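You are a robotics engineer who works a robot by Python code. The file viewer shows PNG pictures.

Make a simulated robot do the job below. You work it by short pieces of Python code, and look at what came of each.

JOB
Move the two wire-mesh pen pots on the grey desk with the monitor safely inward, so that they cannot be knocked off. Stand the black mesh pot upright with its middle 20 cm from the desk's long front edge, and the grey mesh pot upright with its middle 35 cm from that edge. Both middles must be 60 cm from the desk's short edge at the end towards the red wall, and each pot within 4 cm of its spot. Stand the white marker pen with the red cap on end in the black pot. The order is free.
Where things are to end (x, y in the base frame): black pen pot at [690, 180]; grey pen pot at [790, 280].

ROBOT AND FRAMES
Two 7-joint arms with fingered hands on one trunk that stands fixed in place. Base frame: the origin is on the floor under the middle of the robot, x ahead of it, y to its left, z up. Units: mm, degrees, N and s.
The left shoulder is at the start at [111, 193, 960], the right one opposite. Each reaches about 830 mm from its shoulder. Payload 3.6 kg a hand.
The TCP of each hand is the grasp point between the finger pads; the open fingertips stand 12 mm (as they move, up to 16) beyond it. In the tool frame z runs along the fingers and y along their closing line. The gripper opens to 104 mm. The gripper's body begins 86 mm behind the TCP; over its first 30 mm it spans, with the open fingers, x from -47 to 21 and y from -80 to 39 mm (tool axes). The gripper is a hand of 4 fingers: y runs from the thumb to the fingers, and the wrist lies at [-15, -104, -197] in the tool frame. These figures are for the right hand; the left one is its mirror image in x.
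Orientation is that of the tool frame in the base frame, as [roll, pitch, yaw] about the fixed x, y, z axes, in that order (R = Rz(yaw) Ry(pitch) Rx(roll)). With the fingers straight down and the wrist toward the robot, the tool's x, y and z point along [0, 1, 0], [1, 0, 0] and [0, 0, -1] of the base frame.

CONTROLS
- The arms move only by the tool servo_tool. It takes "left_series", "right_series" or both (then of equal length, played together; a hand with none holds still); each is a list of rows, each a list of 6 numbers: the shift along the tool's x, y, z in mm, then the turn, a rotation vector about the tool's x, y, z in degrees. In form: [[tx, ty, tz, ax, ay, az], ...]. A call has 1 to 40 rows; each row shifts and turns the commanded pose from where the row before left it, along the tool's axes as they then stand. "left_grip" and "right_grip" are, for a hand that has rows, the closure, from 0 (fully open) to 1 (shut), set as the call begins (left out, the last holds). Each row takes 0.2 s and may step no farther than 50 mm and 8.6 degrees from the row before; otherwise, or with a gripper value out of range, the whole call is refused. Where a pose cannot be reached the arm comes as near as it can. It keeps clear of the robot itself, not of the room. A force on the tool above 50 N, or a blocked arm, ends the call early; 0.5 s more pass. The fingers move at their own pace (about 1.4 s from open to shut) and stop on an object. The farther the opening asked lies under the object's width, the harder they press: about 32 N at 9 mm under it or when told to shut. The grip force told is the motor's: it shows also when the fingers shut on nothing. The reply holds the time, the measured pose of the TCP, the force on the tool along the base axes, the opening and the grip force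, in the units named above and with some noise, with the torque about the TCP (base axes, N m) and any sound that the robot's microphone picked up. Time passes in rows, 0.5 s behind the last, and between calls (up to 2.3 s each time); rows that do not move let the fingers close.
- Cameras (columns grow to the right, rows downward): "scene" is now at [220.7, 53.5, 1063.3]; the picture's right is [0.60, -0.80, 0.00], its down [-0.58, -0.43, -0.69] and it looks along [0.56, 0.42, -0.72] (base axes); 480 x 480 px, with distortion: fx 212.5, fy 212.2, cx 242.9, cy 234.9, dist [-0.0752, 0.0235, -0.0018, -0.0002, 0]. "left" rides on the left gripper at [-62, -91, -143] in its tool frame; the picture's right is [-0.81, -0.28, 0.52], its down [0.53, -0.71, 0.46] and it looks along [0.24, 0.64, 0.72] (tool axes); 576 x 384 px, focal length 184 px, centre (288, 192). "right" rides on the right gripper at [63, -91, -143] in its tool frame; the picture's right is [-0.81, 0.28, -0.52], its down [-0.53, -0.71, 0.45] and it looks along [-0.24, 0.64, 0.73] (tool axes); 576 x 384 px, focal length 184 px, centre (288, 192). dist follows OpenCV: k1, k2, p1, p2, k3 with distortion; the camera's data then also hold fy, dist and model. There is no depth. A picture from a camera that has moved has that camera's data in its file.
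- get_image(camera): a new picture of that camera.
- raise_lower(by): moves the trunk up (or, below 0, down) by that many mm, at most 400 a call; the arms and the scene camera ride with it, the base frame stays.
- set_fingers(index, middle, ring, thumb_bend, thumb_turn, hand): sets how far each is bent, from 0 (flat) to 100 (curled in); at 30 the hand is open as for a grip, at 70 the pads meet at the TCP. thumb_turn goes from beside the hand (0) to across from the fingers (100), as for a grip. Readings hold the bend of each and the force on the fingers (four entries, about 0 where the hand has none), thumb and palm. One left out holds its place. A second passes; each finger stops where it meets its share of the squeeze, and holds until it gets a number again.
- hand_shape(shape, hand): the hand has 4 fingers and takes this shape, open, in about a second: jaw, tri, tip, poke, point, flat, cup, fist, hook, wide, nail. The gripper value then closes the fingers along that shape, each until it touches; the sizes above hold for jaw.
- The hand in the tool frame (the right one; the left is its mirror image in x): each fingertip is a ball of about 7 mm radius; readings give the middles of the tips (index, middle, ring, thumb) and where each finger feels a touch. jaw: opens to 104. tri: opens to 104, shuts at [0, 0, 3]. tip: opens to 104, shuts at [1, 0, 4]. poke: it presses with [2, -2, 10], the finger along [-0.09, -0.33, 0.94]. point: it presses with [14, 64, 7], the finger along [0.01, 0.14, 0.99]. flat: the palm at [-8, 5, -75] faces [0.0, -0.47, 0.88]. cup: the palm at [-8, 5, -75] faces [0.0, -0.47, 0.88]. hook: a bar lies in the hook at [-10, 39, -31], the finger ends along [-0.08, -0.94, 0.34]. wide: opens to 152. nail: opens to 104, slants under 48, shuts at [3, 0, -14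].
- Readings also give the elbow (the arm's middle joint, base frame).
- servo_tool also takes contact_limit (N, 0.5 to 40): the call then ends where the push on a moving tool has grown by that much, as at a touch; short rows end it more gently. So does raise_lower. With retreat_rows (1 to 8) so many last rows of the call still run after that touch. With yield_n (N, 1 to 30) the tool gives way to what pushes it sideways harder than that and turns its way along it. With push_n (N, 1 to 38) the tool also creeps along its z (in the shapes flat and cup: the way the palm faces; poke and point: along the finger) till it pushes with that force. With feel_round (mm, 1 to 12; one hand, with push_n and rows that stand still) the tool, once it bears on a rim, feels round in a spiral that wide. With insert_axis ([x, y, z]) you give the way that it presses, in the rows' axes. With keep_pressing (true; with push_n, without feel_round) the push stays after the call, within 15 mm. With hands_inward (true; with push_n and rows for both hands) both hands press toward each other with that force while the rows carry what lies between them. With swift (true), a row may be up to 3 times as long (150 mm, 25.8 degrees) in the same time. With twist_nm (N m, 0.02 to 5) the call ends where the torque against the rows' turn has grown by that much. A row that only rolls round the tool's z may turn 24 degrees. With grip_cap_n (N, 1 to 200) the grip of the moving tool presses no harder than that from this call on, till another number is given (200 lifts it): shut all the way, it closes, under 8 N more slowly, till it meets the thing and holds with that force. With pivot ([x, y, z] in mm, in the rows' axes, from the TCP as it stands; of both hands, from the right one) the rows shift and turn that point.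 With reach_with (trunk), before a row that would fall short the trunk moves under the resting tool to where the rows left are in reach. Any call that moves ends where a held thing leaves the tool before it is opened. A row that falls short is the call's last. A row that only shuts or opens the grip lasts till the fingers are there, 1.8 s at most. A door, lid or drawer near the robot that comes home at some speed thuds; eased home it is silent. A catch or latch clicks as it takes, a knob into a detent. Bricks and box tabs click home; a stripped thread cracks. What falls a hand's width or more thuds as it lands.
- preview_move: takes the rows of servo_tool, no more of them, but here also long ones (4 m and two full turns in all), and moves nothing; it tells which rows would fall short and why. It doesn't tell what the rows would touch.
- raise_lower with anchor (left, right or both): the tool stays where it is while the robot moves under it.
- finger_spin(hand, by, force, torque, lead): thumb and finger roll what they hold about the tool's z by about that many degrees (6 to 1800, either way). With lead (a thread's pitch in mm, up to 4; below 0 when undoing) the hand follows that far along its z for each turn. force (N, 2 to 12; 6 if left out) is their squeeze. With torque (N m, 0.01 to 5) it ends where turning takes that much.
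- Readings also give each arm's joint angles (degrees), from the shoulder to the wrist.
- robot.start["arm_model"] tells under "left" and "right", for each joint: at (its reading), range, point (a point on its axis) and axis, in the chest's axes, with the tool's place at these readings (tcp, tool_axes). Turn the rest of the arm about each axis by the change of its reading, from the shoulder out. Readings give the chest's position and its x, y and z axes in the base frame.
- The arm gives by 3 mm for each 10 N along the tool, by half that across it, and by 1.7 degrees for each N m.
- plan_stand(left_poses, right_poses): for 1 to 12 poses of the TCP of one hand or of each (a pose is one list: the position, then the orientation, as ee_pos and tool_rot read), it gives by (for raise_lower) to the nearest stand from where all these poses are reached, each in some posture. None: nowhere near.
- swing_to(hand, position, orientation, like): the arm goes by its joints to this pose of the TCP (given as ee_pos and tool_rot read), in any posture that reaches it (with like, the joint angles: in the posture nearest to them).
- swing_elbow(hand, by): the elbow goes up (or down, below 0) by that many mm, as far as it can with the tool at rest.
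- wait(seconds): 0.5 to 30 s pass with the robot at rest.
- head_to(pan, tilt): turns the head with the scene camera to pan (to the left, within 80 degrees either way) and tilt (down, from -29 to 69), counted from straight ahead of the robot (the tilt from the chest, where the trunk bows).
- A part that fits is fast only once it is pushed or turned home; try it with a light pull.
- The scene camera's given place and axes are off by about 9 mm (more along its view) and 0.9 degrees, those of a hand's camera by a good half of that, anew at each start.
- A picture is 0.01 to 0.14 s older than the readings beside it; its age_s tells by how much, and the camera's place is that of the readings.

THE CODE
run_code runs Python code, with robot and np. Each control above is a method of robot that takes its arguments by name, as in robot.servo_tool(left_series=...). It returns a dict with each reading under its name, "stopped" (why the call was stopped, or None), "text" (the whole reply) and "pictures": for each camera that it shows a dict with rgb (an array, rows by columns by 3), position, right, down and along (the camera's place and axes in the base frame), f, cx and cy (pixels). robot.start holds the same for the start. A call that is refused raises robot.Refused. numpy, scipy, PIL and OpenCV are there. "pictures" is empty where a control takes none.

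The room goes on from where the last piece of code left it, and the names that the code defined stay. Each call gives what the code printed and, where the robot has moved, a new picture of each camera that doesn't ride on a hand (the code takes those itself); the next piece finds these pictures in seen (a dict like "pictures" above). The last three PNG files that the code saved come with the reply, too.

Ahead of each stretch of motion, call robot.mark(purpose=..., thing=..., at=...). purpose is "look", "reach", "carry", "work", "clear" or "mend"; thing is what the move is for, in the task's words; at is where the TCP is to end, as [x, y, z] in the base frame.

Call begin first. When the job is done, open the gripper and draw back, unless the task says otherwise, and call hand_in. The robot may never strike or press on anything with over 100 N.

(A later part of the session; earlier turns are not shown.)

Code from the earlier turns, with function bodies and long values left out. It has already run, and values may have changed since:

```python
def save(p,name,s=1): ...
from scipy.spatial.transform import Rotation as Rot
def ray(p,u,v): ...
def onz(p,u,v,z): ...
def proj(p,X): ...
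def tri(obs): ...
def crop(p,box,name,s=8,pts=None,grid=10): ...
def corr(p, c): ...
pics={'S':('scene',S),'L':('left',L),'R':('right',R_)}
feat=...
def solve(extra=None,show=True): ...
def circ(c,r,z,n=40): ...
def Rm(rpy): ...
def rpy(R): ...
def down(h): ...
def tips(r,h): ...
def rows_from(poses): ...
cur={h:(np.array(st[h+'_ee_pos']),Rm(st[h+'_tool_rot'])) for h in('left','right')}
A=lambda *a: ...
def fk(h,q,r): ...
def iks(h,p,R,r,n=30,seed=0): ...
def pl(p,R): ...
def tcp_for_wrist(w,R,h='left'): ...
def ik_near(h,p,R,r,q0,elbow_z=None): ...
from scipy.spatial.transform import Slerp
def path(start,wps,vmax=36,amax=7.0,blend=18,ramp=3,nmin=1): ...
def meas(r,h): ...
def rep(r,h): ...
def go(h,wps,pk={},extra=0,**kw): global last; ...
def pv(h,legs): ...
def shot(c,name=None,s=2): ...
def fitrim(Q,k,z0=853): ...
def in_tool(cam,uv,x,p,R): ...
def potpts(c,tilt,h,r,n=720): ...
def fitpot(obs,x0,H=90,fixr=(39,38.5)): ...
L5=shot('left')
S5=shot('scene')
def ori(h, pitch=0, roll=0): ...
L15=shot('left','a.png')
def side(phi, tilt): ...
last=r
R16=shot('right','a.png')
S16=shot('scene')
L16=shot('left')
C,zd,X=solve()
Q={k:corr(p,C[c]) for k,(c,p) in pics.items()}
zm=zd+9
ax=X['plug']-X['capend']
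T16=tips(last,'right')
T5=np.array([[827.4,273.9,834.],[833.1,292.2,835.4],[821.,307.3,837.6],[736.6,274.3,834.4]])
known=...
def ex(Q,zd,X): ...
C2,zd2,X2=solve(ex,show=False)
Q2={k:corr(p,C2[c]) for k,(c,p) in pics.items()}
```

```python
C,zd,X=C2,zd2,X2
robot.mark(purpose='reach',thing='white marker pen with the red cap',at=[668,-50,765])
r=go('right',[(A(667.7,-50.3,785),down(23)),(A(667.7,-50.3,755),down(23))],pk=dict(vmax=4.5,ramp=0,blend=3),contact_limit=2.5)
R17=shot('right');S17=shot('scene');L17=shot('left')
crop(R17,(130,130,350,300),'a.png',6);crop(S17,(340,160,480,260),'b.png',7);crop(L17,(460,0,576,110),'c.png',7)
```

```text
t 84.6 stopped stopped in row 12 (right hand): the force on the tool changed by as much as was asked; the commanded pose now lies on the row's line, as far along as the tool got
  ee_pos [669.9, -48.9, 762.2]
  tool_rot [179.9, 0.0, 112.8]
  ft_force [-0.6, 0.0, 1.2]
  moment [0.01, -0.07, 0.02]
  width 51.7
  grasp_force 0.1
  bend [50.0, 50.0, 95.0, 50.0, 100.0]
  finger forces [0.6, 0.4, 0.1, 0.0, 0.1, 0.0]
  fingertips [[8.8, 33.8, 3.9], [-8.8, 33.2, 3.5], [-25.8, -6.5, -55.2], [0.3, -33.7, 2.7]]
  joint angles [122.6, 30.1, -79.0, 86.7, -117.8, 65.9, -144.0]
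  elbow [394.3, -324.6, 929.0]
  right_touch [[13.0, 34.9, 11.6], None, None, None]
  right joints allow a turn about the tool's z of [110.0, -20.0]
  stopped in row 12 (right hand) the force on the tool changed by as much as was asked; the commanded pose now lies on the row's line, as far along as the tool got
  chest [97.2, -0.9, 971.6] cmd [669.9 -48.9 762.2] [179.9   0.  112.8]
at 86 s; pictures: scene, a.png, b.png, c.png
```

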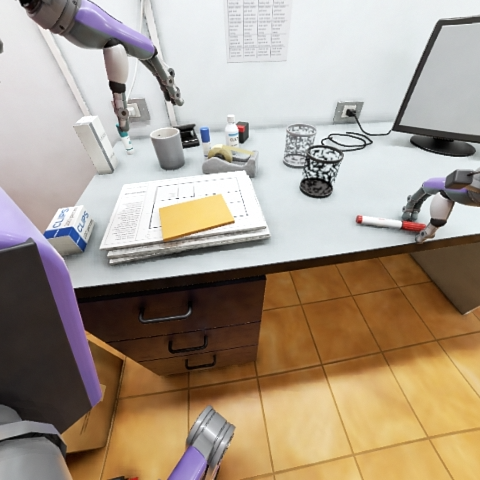

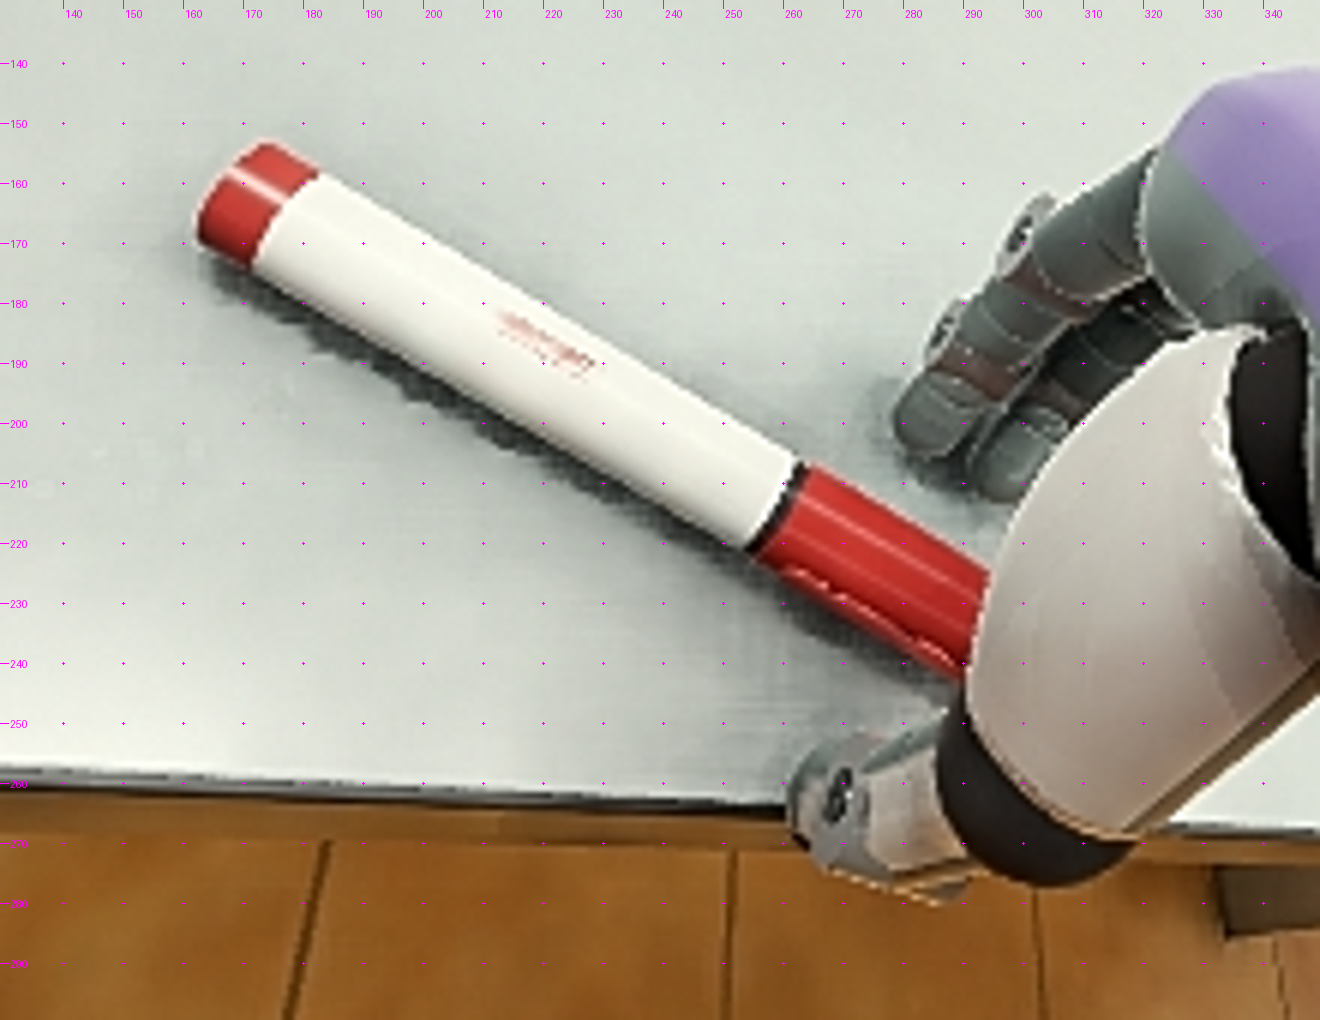

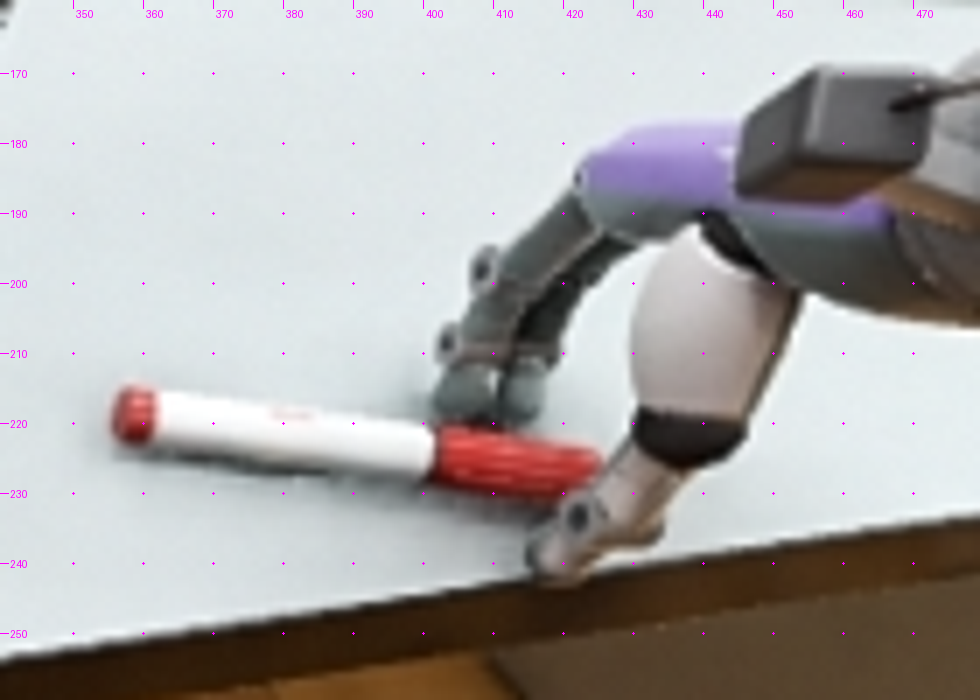

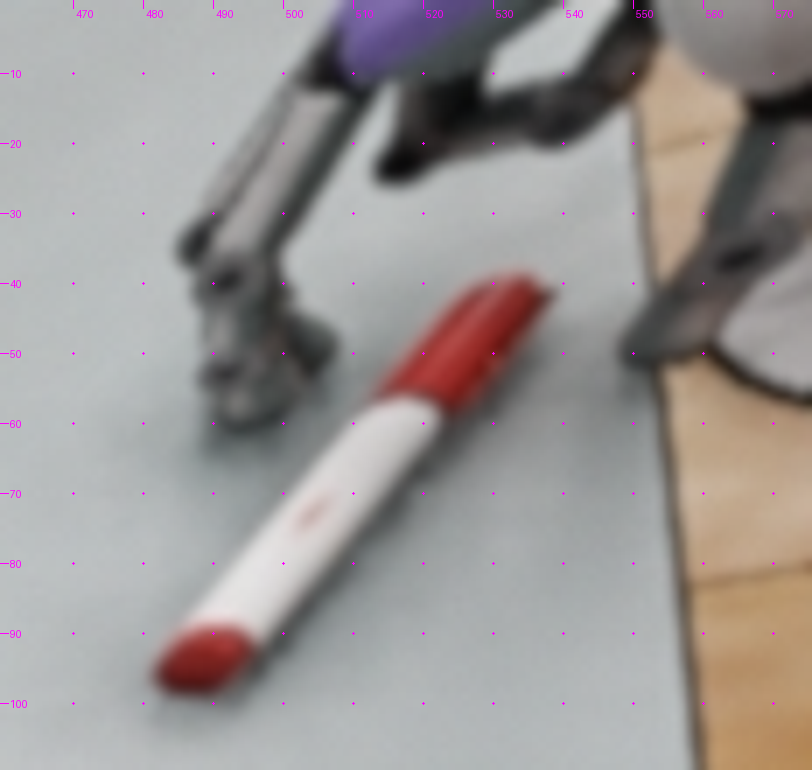

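```python
p,R=meas(last,'right');Rq=corr(R17,C['right']);zd=750.6
for n,uv in dict(end1=(174,152.5),end2=(162,169.3),r1=(263.3,206.5),r2=(253.7,222)).items(): print(n,R.T@(onz(Rq,*uv,zd+9)-p))
cur['right']=(A(669.4,-49.2,762.0),down(23))
r=go('right',[(A(669.4,-49.2,763.3),down(23))],pk=dict(vmax=5,ramp=0))
r=robot.servo_tool(right_series=[[0]*6],right_grip=1.0,grip_cap_n=14);last=r;rep(r,'right')
R18=shot('right');crop(R18,(130,130,350,300),'a.png',5)
if 12<r['right_width']<26:
    robot.mark(purpose='carry',thing='white marker pen with the red cap',at=[715,168,868])
    r=go('right',[(A(669.4,-49.2,800),down(23))],pk=dict(vmax=12,ramp=2))
    R19=shot('right');L19=shot('left');S19=shot('scene');crop(R19,(130,130,350,300),'b.png',5);crop(S19,(340,140,480,260),'c.png',7)
```

```text
end1 [116.8  10.1   2.6]
end2 [113.   -9.7   2.6]
r1 [24.7 10.3  2.6]
r2 [26.5 -9.6  2.6]
t 88.9 stopped None
  ee_pos [672.3, -49.8, 762.8]
  tool_rot [-180.0, 0.0, 112.8]
  ft_force [-0.6, -0.6, -0.2]
  moment [-0.03, 0.02, -0.01]
  width 52.0
  grasp_force 0.0
  bend [50.0, 50.0, 95.0, 50.0, 100.0]
  finger forces [0.1, 0.0, 0.0, 0.1, 0.1, 0.1]
  fingertips [[8.8, 33.8, 3.9], [-8.8, 33.2, 3.5], [-25.8, -6.5, -55.2], [0.3, -33.7, 2.7]]
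  joint angles [122.8, 30.0, -79.0, 86.7, -117.7, 66.1, -144.0]
  elbow [396.4, -324.4, 926.8]
  right joints allow a turn about the tool's z of [110.0, -20.0]
  chest [97.3, -0.9, 971.6] cmd [669.4 -49.2 763.3] [180.   0. 113.]
t 91.2 stopped None
  ee_pos [672.3, -49.7, 762.8]
  tool_rot [-180.0, 0.0, 112.8]
  ft_force [-0.6, -0.4, 0.3]
  moment [-0.04, 0.01, 0.02]
  width 15.5
  grasp_force 13.7
  bend [67.0, 67.0, 96.0, 63.0, 100.0]
  finger forces [4.9, 3.4, 0.0, 0.0, 8.4, 0.0]
  fingertips [[10.4, 11.1, 4.1], [-9.2, 12.6, 3.6], [-25.2, -6.6, -56.8], [0.0, -15.6, 2.1]]
  joint angles [122.8, 30.0, -79.0, 86.6, -117.7, 66.1, -144.0]
  elbow [396.4, -324.4, 926.8]
  left_mean force [-0.09, 0.18, -0.07]
  right_mean force [0.12, 0.11, -0.03]
  right_touch [[8.1, 6.2, 1.2], [-9.0, 7.3, 2.0], None, [0.3, -12.0, 0.8]]
  right joints allow a turn about the tool's z of [110.0, -20.0]
  chest [97.3, -0.9, 971.6] cmd [669.4 -49.2 763.3] [180.   0. 113.]
t 93.6 stopped None
  ee_pos [668.6, -50.5, 798.6]
  tool_rot [-180.0, 0.0, 112.8]
  ft_force [-0.5, -0.3, 0.5]
  moment [-0.03, -0.01, 0.0]
  width 13.3
  grasp_force 14.2
  bend [67.0, 67.0, 100.0, 63.0, 100.0]
  finger forces [7.5, 5.1, 0.0, 0.0, 12.5, 0.1]
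  fingertips [[8.0, 10.5, 3.9], [-9.2, 12.6, 3.6], [-24.3, -3.6, -66.1], [0.6, -15.7, 1.3]]
  joint angles [126.2, 29.9, -77.3, 86.7, -114.6, 69.6, -145.0]
  elbow [397.0, -323.5, 946.7]
  right_touch [[8.6, 5.9, 3.0], [-9.4, 7.1, 2.0], None, [0.0, -10.8, 1.3]]
  right joints allow a turn about the tool's z of [110.0, -20.0]
  chest [97.3, -0.9, 971.6] cmd [669.4 -49.2 800. ] [180.   0. 113.]
at 96 s; pictures: scene, a.png, b.png, c.png
```

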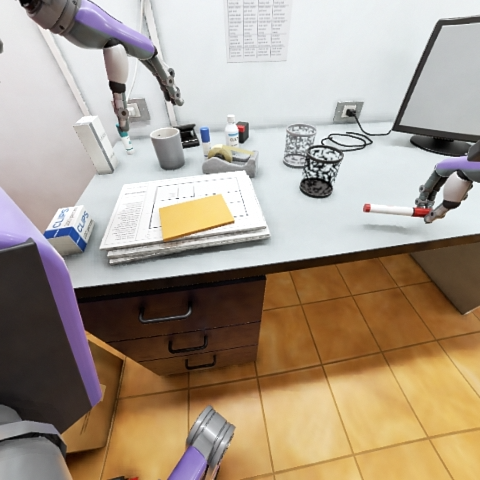

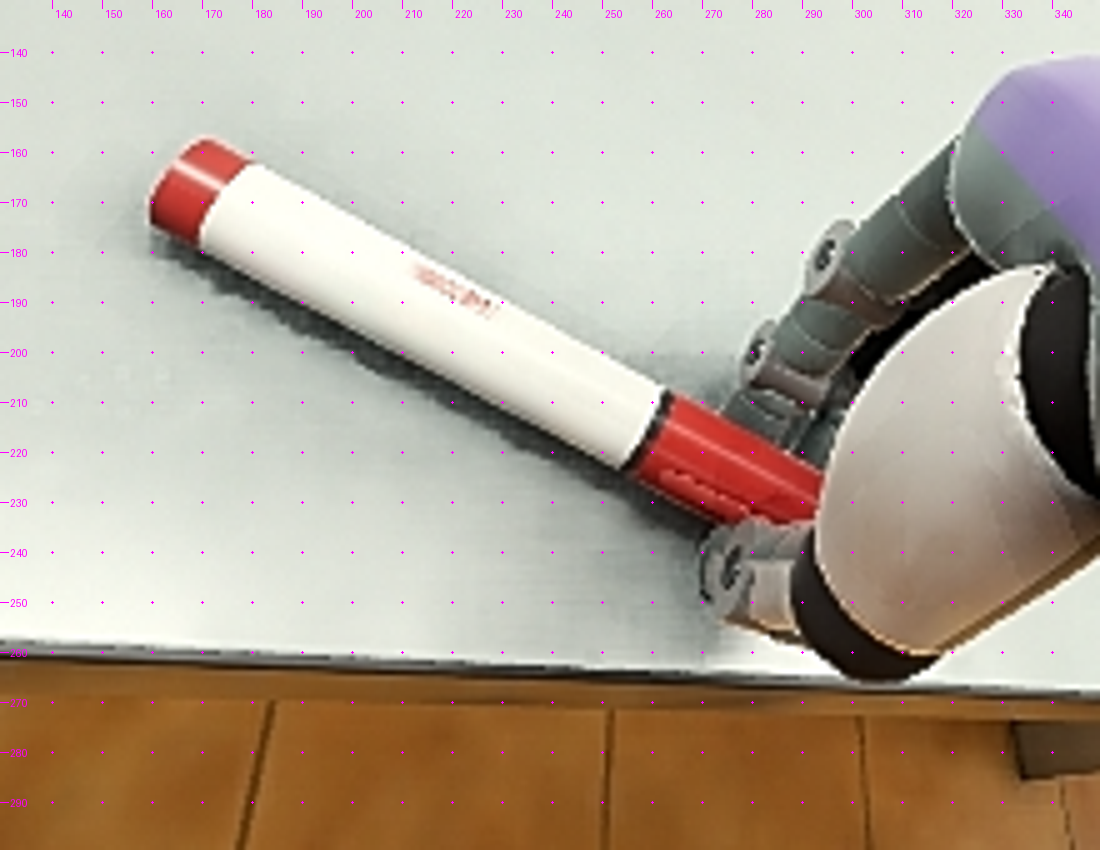

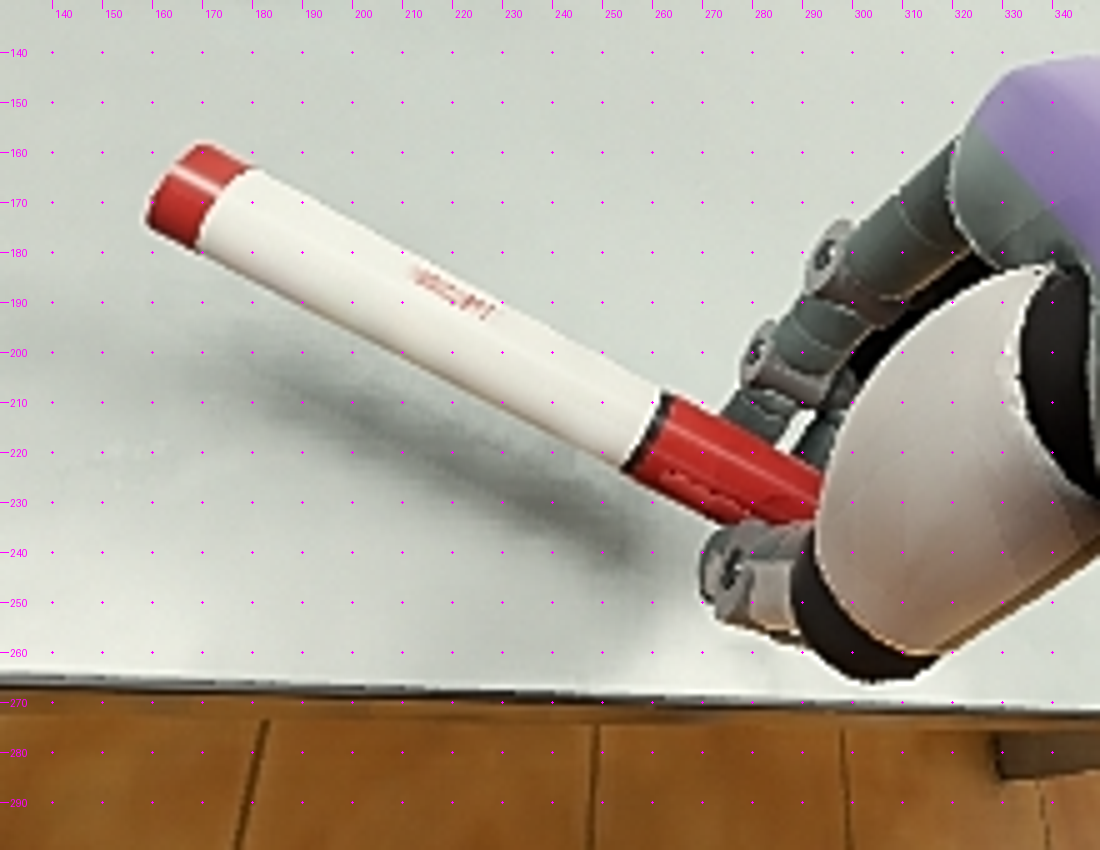

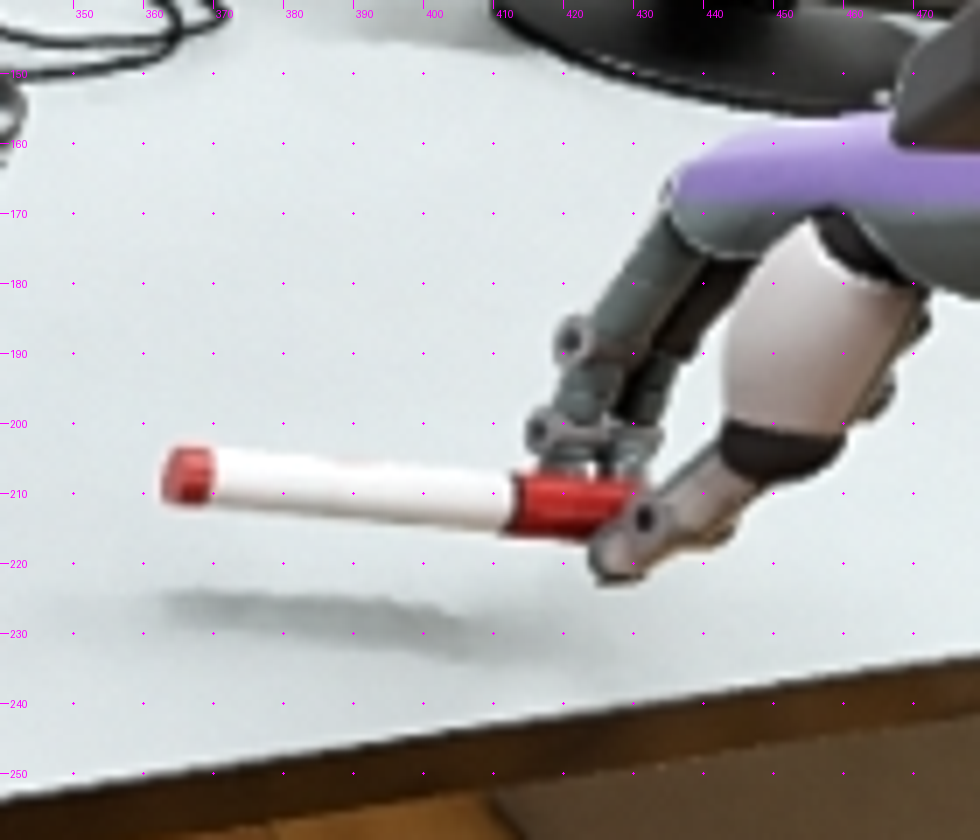

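```python
FOOT=A(115,-4.5,3);POT=A(688,177.5,0)
def place(phi,t,zf,rad=-4):
    R=side(phi,t);f=POT+rad*A(np.cos(np.radians(phi)),np.sin(np.radians(phi)),0)+A(0,0,zf)
    return (f-R@FOOT,R)
for phi in(-25,-20,-15):
    hov=place(phi,16,870)
    Rmid=Slerp([0,1],Rot.from_matrix([down(23),hov[1]]))([0.2,0.85]).as_matrix()
    legs=[(A(672,-35,865),Rmid[0]),(A(700,95,985),Rmid[1]),(hov[0]+A(0,-8,8),hov[1]),hov]
    ps=path(cur['right'],legs,vmax=32,amax=7,blend=14)
    dn=path(hov,[place(phi,16,752)],vmax=20,ramp=0)[1:]
    back=path(dn[-1],[(dn[-1][0]-hov[1][:,2]*70+A(0,0,25),hov[1]),(A(560,40,960),side(phi+10,40))],vmax=40,ramp=0)[1:]
    print(phi,len(ps),robot.preview_move(right_series=rows_from(ps+dn+back))['text'][:230])
    if phi==-20:
        for p,R in ps[::2]+[ps[-1]]:
            f=p+R@FOOT;print('   ',p,'foot',f,round(np.linalg.norm((f-POT)[:2])),'cam',p+R@A(63,-91,-143))
print(place(-20,16,756)[0])
```

```text
-25 17 every row is in reach
right fingertips at the last pose, as now bent (base frame): [[560.0, 50.0, 950.0], [571.0, 48.0, 964.0], [525.0, 44.0, 1021.0], [558.0, 23.0, 958.0]]
-20 17 every row is in reach
right fingertips at the last pose, as now bent (base frame): [[559.0, 50.0, 950.0], [570.0, 49.0, 964.0], [525.0, 41.0, 1021.0], [559.0, 23.0, 957.0]]
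    [669.4 -49.2 800. ] foot [620.3  54.9 797. ] 140 cam [561.  -26.8 943. ]
    [670.3 -44.4 822. ] foot [616.8  56.8 809.3] 140 cam [551.7 -18.8 956.1]
    [672.9 -31.  866.5] foot [612.7  61.2 832.8] 139 cam [534.1  -2.2 978.8]
    [679.4  -0.5 896.9] foot [616.6  78.4 841.4] 122 cam [522.5  26.2 982.5]
    [686.2  31.1 926. ] foot [625.5  93.7 850.9] 105 cam [515.8  50.  983.5]
    [693.   62.7 955.2] foot [639.1 106.9 863.6] 86 cam [514.7  68.5 984.3]
    [700.2  96.7 982.4] foot [657.1 121.6 878.5] 64 cam [519.8  85.  984.9]
    [709.9 150.  987.7] foot [677.9 159.8 877.6] 20 cam [532.  122.2 971.4]
    [712.9 173.2 981.4] foot [684.2 178.9 870. ] 4 cam [536.2 140.7 960.2]
    [712.9 173.2 981.4] foot [684.2 178.9 870. ] 4 cam [536.2 140.7 960.2]
-15 17 every row is in reach
right fingertips at the last pose, as now bent (base frame): [[558.0, 50.0, 950.0], [569.0, 50.0, 964.0], [525.0, 38.0, 1021.0], [561.0, 23.0, 957.0]]
[712.9 173.2 867.4]
at 99 s; pictures: scene
```

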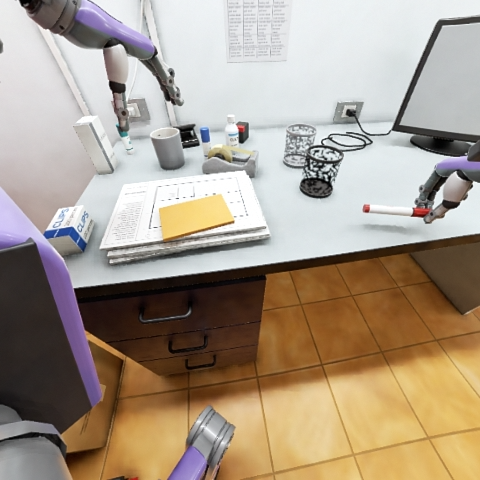

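```python
phi=-20;hov=place(phi,16,870)
Rmid=Slerp([0,1],Rot.from_matrix([down(23),hov[1]]))([0.2,0.85]).as_matrix()
legs=[(A(672,-35,865),Rmid[0]),(A(700,95,985),Rmid[1]),(hov[0]+A(0,-8,8),hov[1]),hov]
robot.mark(purpose='carry',thing='white marker pen with the red cap',at=[713,173,867])
r=go('right',legs,pk=dict(vmax=32,amax=7,blend=14))
R20=shot('right');L20=shot('left');S20=shot('scene')
p,R=meas(r,'right');f=p+R@FOOT;print('foot',f)
pp=np.vstack([f,p+R@A(25,-2.5,3),circ(POT,39.3,845,24)])
Rq,Lq,Sq=corr(R20,C['right']),corr(L20,C['left']),corr(S20,C['scene'])
crop(Rq,(30,70,350,300),'a.png',4,pts=proj(Rq,pp),grid=0);crop(Lq,(310,0,450,150),'b.png',6,pts=proj(Lq,pp),grid=0);crop(Sq,(280,50,420,210),'c.png',6,pts=proj(Sq,pp),grid=0)
```

```text
t 102.9 stopped None
  ee_pos [712.2, 171.3, 981.1]
  tool_rot [179.7, 74.0, 159.7]
  ft_force [-0.1, -0.4, -0.3]
  moment [0.03, 0.02, -0.02]
  width 12.7
  grasp_force 14.1
  bend [67.0, 67.0, 100.0, 64.0, 100.0]
  finger forces [7.1, 5.8, 0.0, 0.0, 12.5, 0.0]
  fingertips [[10.1, 10.6, 4.0], [-9.2, 12.6, 3.6], [-24.3, -3.6, -66.1], [-0.4, -14.0, 2.6]]
  joint angles [150.2, -5.6, -100.2, 72.1, -145.0, 56.6, -172.8]
  elbow [401.0, -133.6, 1062.5]
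  right_touch [[10.0, 5.9, 2.2], [-10.3, 8.4, 2.4], None, [-0.8, -10.9, 1.6]]
  right joints allow a turn about the tool's z of [70.0, 0.0]
  chest [96.4, -0.7, 973.7] cmd [712.9 173.2 981.4] [180.  74. 160.]
foot [683.6 177.1 869.7]
at 105 s; pictures: scene, a.png, b.png, c.png
```

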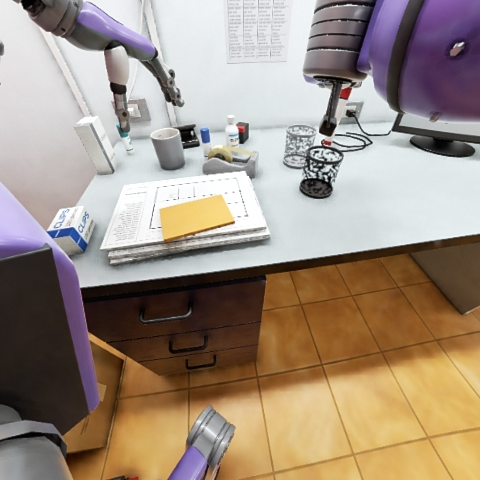

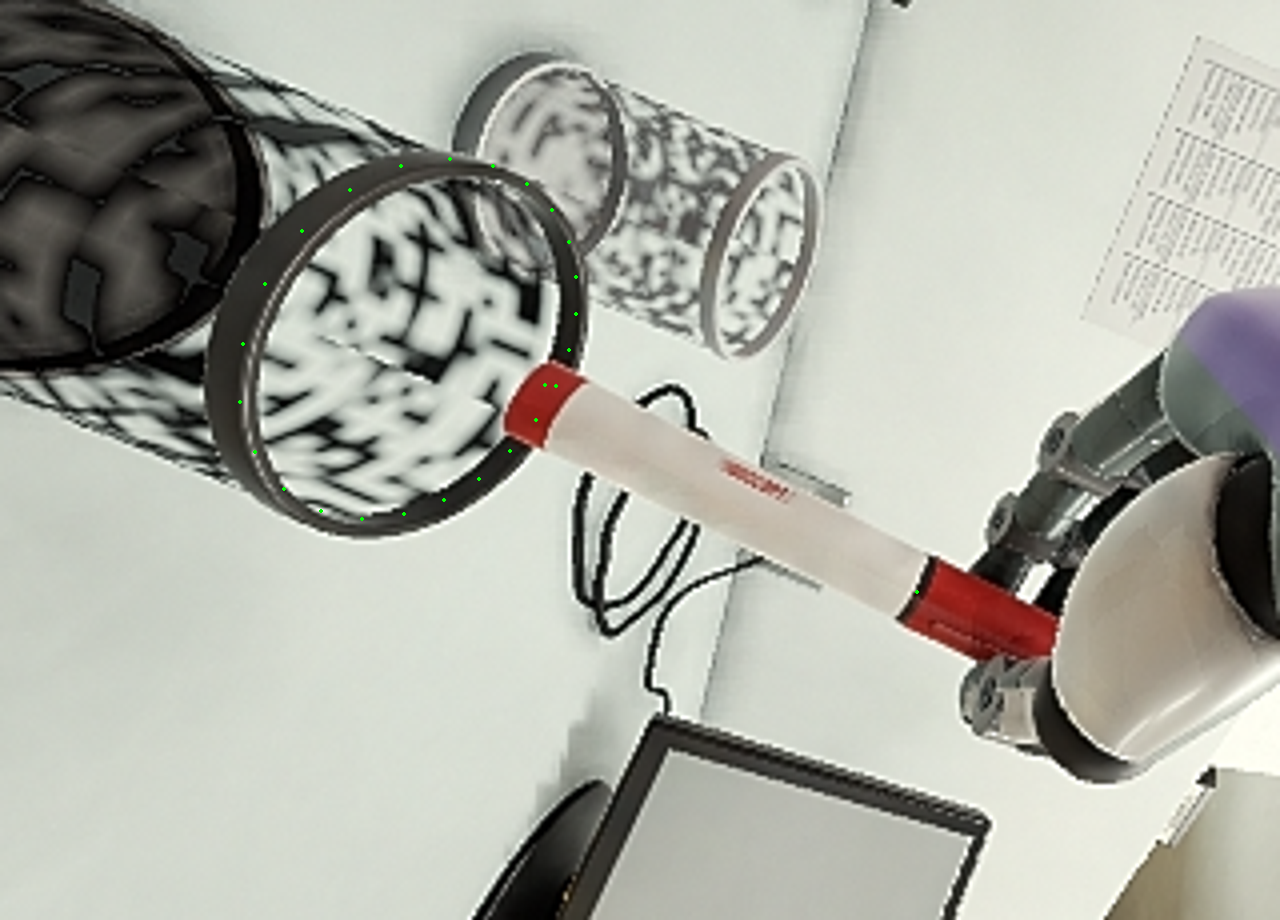

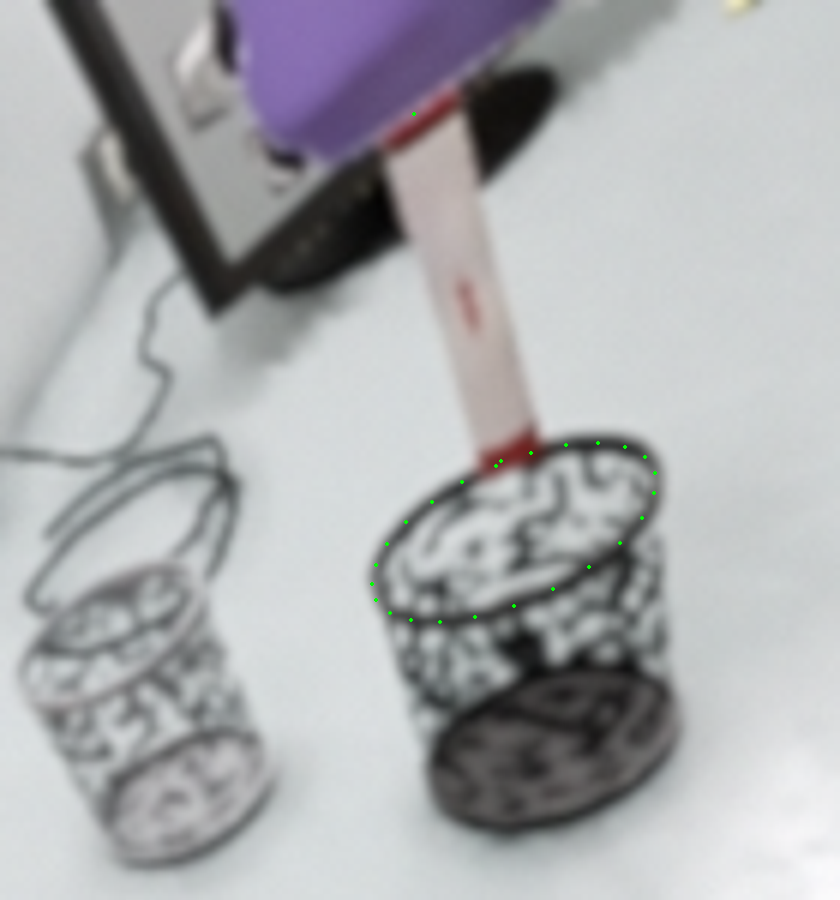

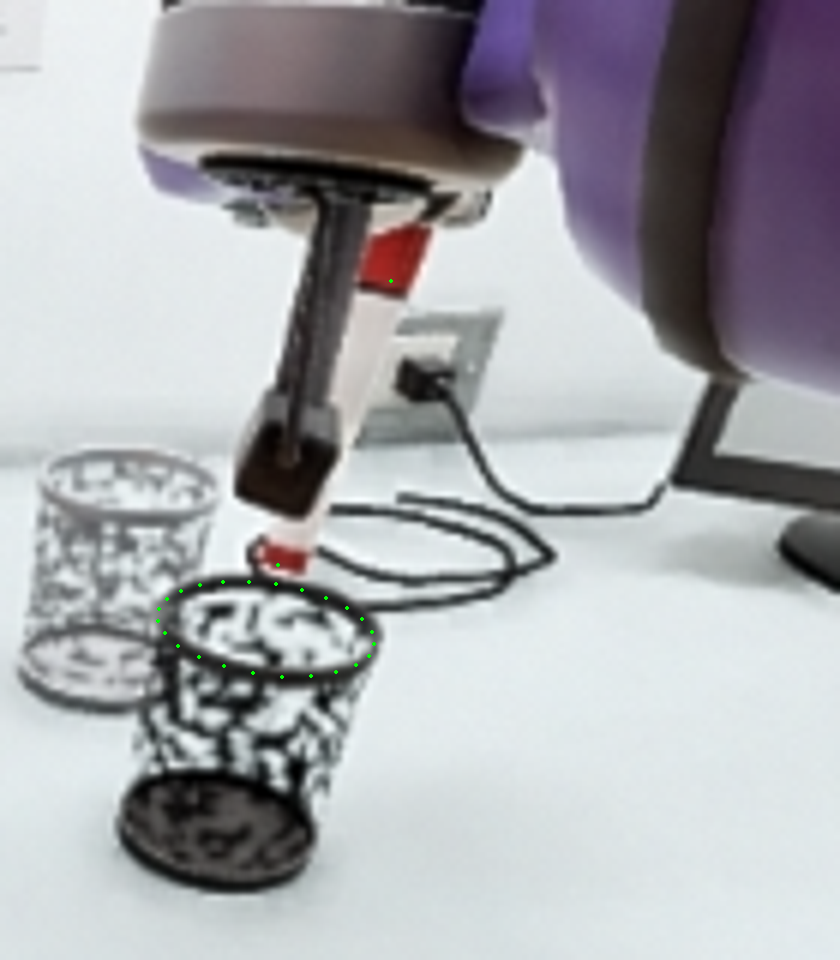

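```python
FOOT=A(116,-7,2)
robot.mark(purpose='carry',thing='white marker pen with the red cap',at=[714,175,868])
r=go('right',[place(phi,16,772)],pk=dict(vmax=18,ramp=2))
if not r['stopped']:
    r=go('right',[place(phi,16,750)],pk=dict(vmax=3,ramp=0),contact_limit=2.0)
R21=shot('right');L21=shot('left');S21=shot('scene')
p,R=meas(r,'right');f=p+R@FOOT;print('foot',f)
crop(R21,(100,90,380,330),'a.png',4,grid=0);crop(L21,(310,0,450,150),'b.png',6,grid=0);crop(S21,(270,80,410,220),'c.png',6,grid=0)
```

```text
t 107.4 stopped None
  ee_pos [714.8, 174.3, 883.6]
  tool_rot [179.7, 74.0, 159.8]
  ft_force [-0.3, -0.3, -0.9]
  moment [0.0, -0.01, 0.02]
  width 13.1
  grasp_force 14.1
  bend [67.0, 67.0, 100.0, 64.0, 100.0]
  finger forces [7.4, 4.7, 0.1, 0.0, 12.0, 0.0]
  fingertips [[9.4, 10.7, 4.0], [-9.2, 12.6, 3.6], [-24.3, -3.6, -66.1], [-0.4, -14.0, 2.6]]
  joint angles [139.1, -6.1, -104.0, 73.7, -159.0, 57.7, -164.3]
  elbow [413.6, -131.6, 1005.2]
  right_touch [[9.1, 6.7, 2.3], [-9.3, 7.5, 2.6], None, [0.7, -11.2, 0.9]]
  right joints allow a turn about the tool's z of [10.0, -10.0]
  chest [96.5, 0.0, 974.9] cmd [714.9 175.2 884.1] [180.  74. 160.]
t 110.0 stopped stopped in row 8 (right hand): the force on the tool changed by as much as was asked; the commanded pose now lies on the row's line, as far along as the tool got
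  ee_pos [715.8, 173.5, 866.5]
  tool_rot [179.7, 74.0, 159.8]
  ft_force [0.7, -0.5, 0.3]
  moment [0.02, 0.03, 0.01]
  width 13.0
  grasp_force 14.4
  bend [67.0, 67.0, 100.0, 64.0, 100.0]
  finger forces [7.4, 5.3, 0.1, 0.0, 12.4, 0.0]
  fingertips [[9.4, 10.7, 4.0], [-9.2, 12.6, 3.6], [-24.3, -3.6, -66.1], [-0.4, -14.0, 2.6]]
  joint angles [137.3, -6.1, -104.2, 73.7, -161.1, 58.0, -163.5]
  elbow [415.9, -130.6, 989.7]
  right_touch [[8.6, 7.2, 1.8], [-10.1, 6.8, 2.3], None, [0.8, -10.5, 0.8]]
  right joints allow a turn about the tool's z of [0.0, -10.0]
  stopped in row 8 (right hand) the force on the tool changed by as much as was asked; the commanded pose now lies on the row's line, as far along as the tool got
  chest [95.8, 0.4, 971.3] cmd [715.8 173.5 866.5] [179.7  74.  159.8]
foot [685.2 177.3 754.4]
at 112 s; pictures: scene, a.png, b.png, c.png
```

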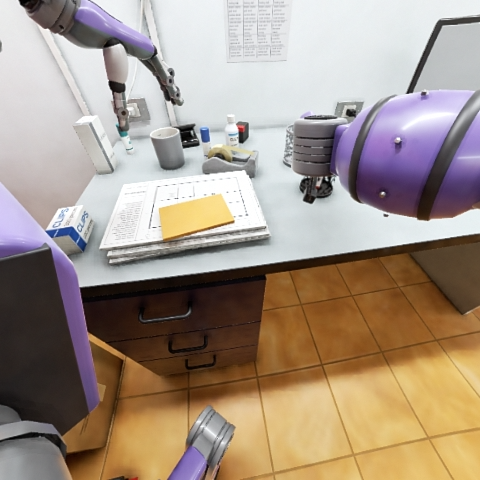

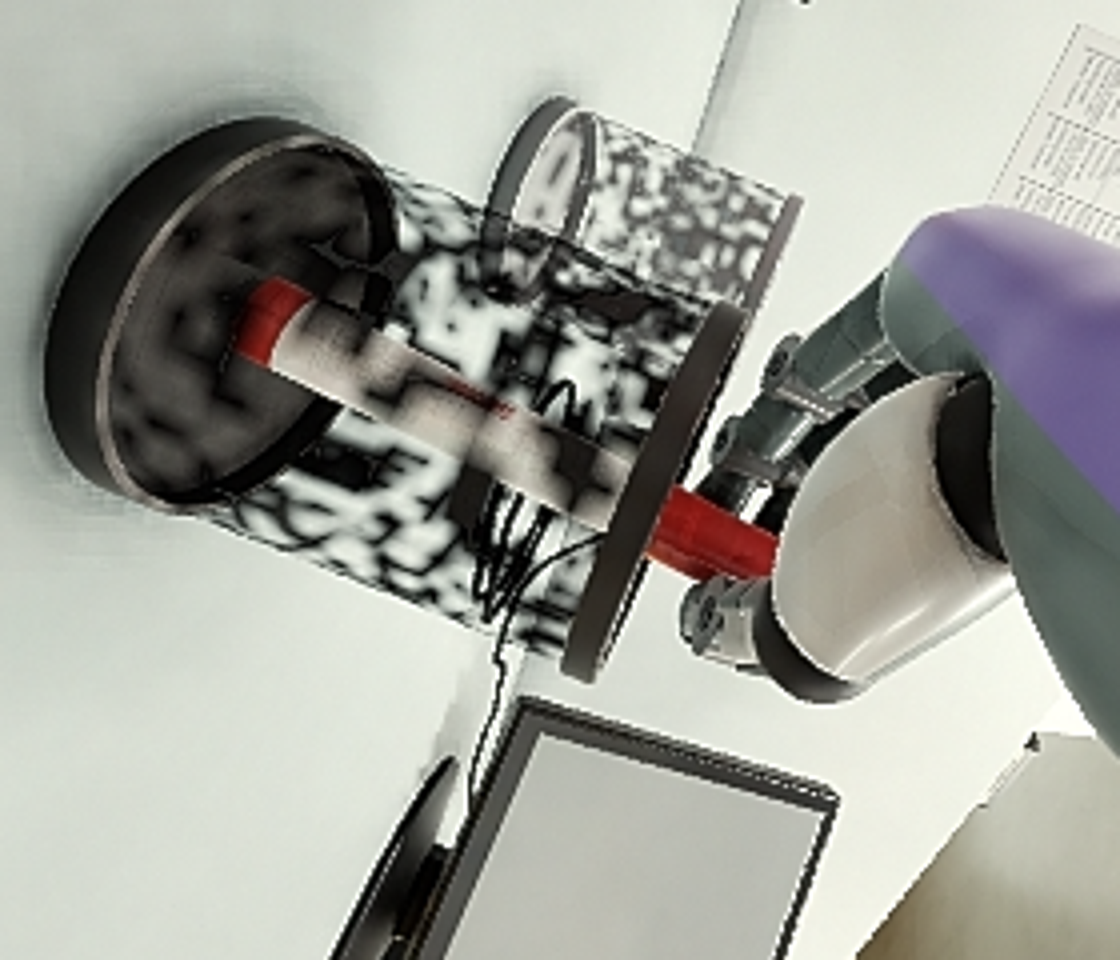

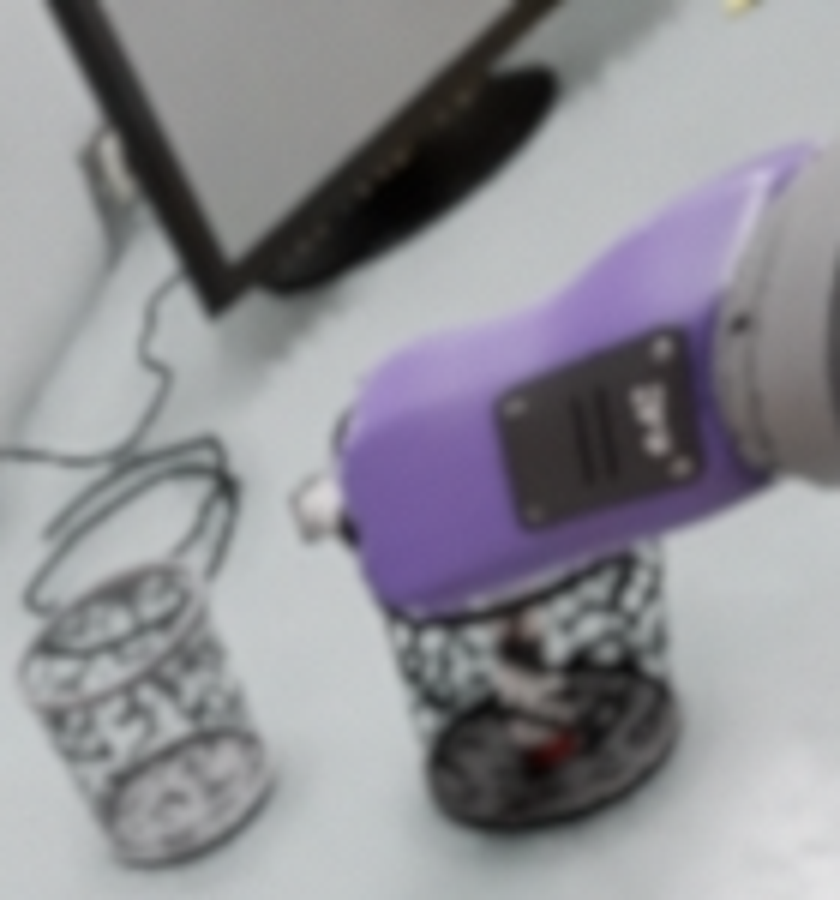

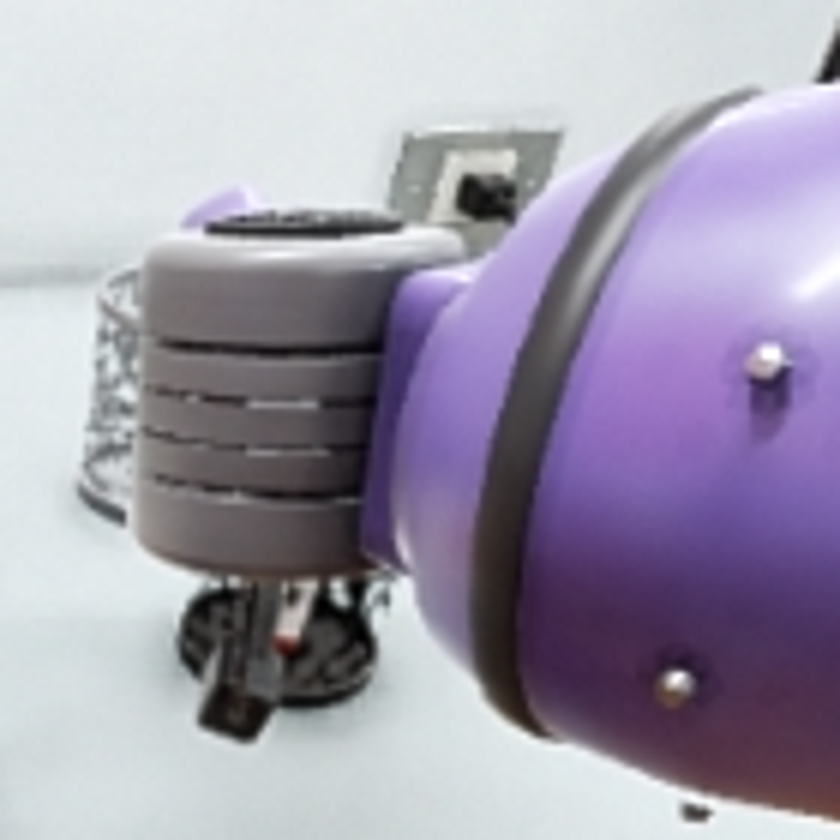

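```python
robot.mark(purpose='clear',thing='white marker pen with the red cap',at=[540,20,970])
r=robot.servo_tool(right_series=[[0]*6],right_grip=0.58);last=r;rep(r,'right')
R22=shot('right');crop(R22,(100,90,380,330),'a.png',4,grid=0)
```

```text
t 114.4 stopped None
  ee_pos [715.8, 173.7, 866.3]
  tool_rot [179.7, 74.0, 159.8]
  ft_force [-0.3, 0.2, -0.3]
  moment [0.03, -0.01, -0.02]
  width 43.4
  grasp_force 0.0
  bend [53.0, 54.0, 95.0, 53.0, 100.0]
  finger forces [0.0, 0.0, 0.0, 0.2, 0.0, 0.1]
  fingertips [[9.4, 29.8, 4.1], [-8.9, 28.5, 4.0], [-25.2, -7.0, -56.3], [-0.2, -29.9, 3.6]]
  joint angles [137.3, -6.2, -104.2, 73.6, -161.1, 58.0, -163.5]
  elbow [415.9, -130.6, 989.7]
  left_mean force [0.01, -0.13, 0.0]
  right_mean force [0.04, -0.15, 0.31]
  right joints allow a turn about the tool's z of [0.0, -10.0]
  chest [95.9, 0.5, 971.3] cmd [715.8 173.5 866.5] [179.7  74.  159.8]
at 115 s; pictures: scene, a.png
```

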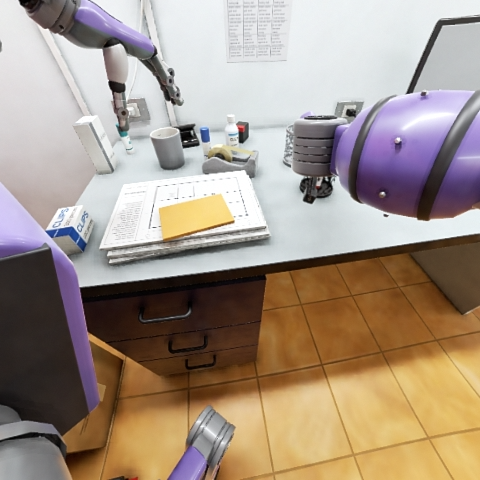

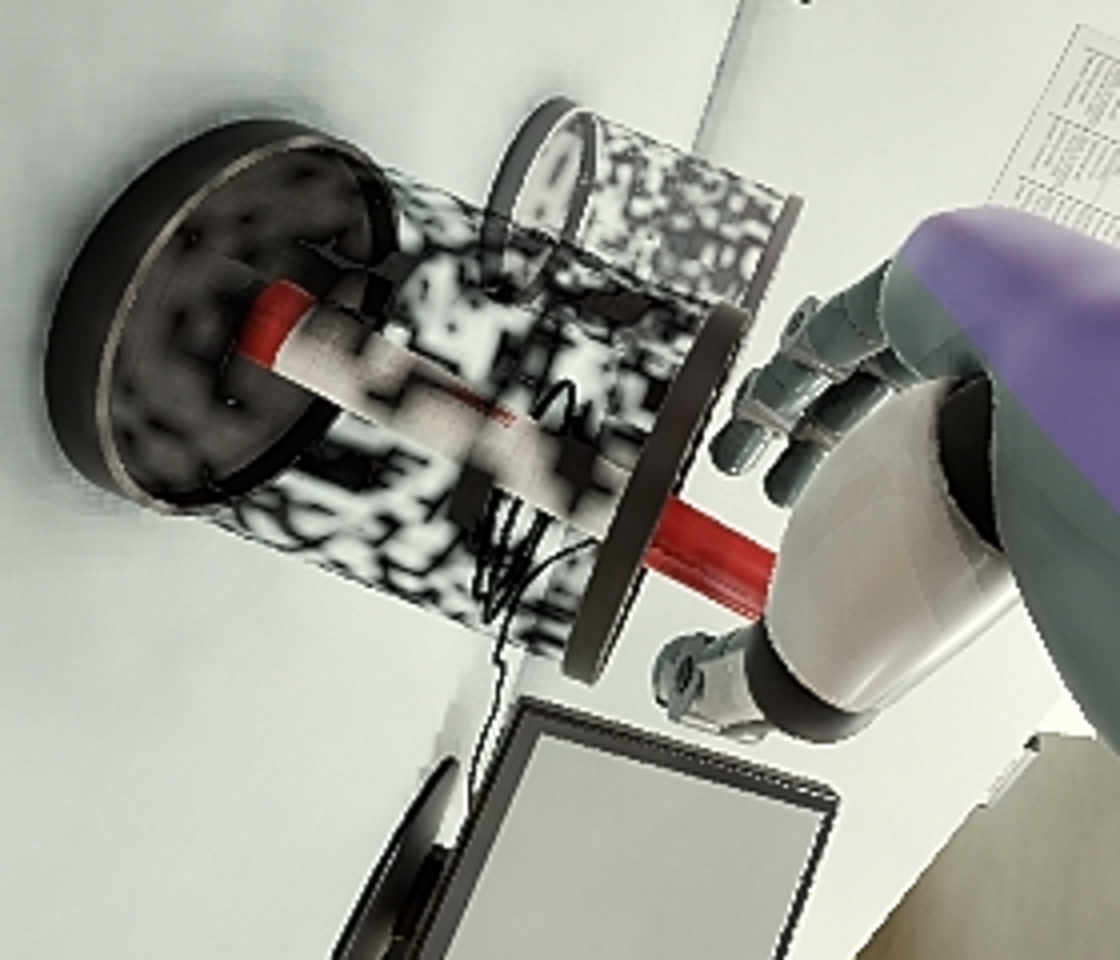

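```python
p0,R0=cur['right']
Rend=Slerp([0,1],Rot.from_matrix([R0,down(15)]))([0.2,0.6]).as_matrix()
legs=[(p0+A(-30,11,38),R0),(A(630,130,935),Rend[0]),(A(560,-60,960),Rend[1])]
pk=dict(vmax=34,blend=12,ramp=2)
t=robot.preview_move(right_series=rows_from(path(cur['right'],legs,**pk)))['text'];print(t[:200])
if t.startswith('every row'):
    robot.mark(purpose='clear',thing='white marker pen with the red cap',at=[560,-60,960])
    r=go('right',legs,pk=pk,right_grip=0.0)
R23=shot('right');L23=shot('left');S23=shot('scene','a.png',2.5)
pp=np.vstack([circ((690,180),39.3,844,24),circ((690,180),38.5,754,24),circ((790,280),39.3,844,24),circ((790,280),38.5,754,24)])
Lq,Sq=corr(L23,C['left']),corr(S23,C['scene'])
crop(Lq,(300,30,440,155),'b.png',7,pts=proj(Lq,pp),grid=0);crop(Sq,(270,105,370,205),'c.png',9,pts=proj(Sq,pp),grid=0)
```

```text
every row is in reach
right fingertips at the last pose, as now bent (base frame): [[580.0, -37.0, 957.0], [588.0, -50.0, 966.0], [543.0, -65.0, 1018.0], [536.0, -78.0, 953.0]]
t 120.6 stopped None
  ee_pos [557.2, -59.8, 960.9]
  tool_rot [169.6, 28.7, 121.5]
  ft_force [0.4, 0.2, -0.3]
  moment [0.0, 0.02, 0.0]
  width 95.6
  grasp_force 0.0
  bend [31.0, 30.0, 95.0, 35.0, 97.0]
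  finger forces [0.1, 0.0, 0.0, 0.0, 0.0, 0.0]
  fingertips [[8.5, 59.0, 3.0], [-9.0, 59.2, 3.9], [-25.0, -6.8, -55.1], [0.2, -58.9, 1.2]]
  joint angles [146.7, 35.0, -76.4, 119.1, -118.8, 90.5, -142.4]
  elbow [369.6, -348.4, 1043.4]
  right joints allow a turn about the tool's z of [80.0, -20.0]
  chest [96.8, 0.3, 973.9] cmd [560. -60. 960.] [169.7  28.9 121.6]
at 123 s; pictures: scene, a.png, b.png, c.png
```

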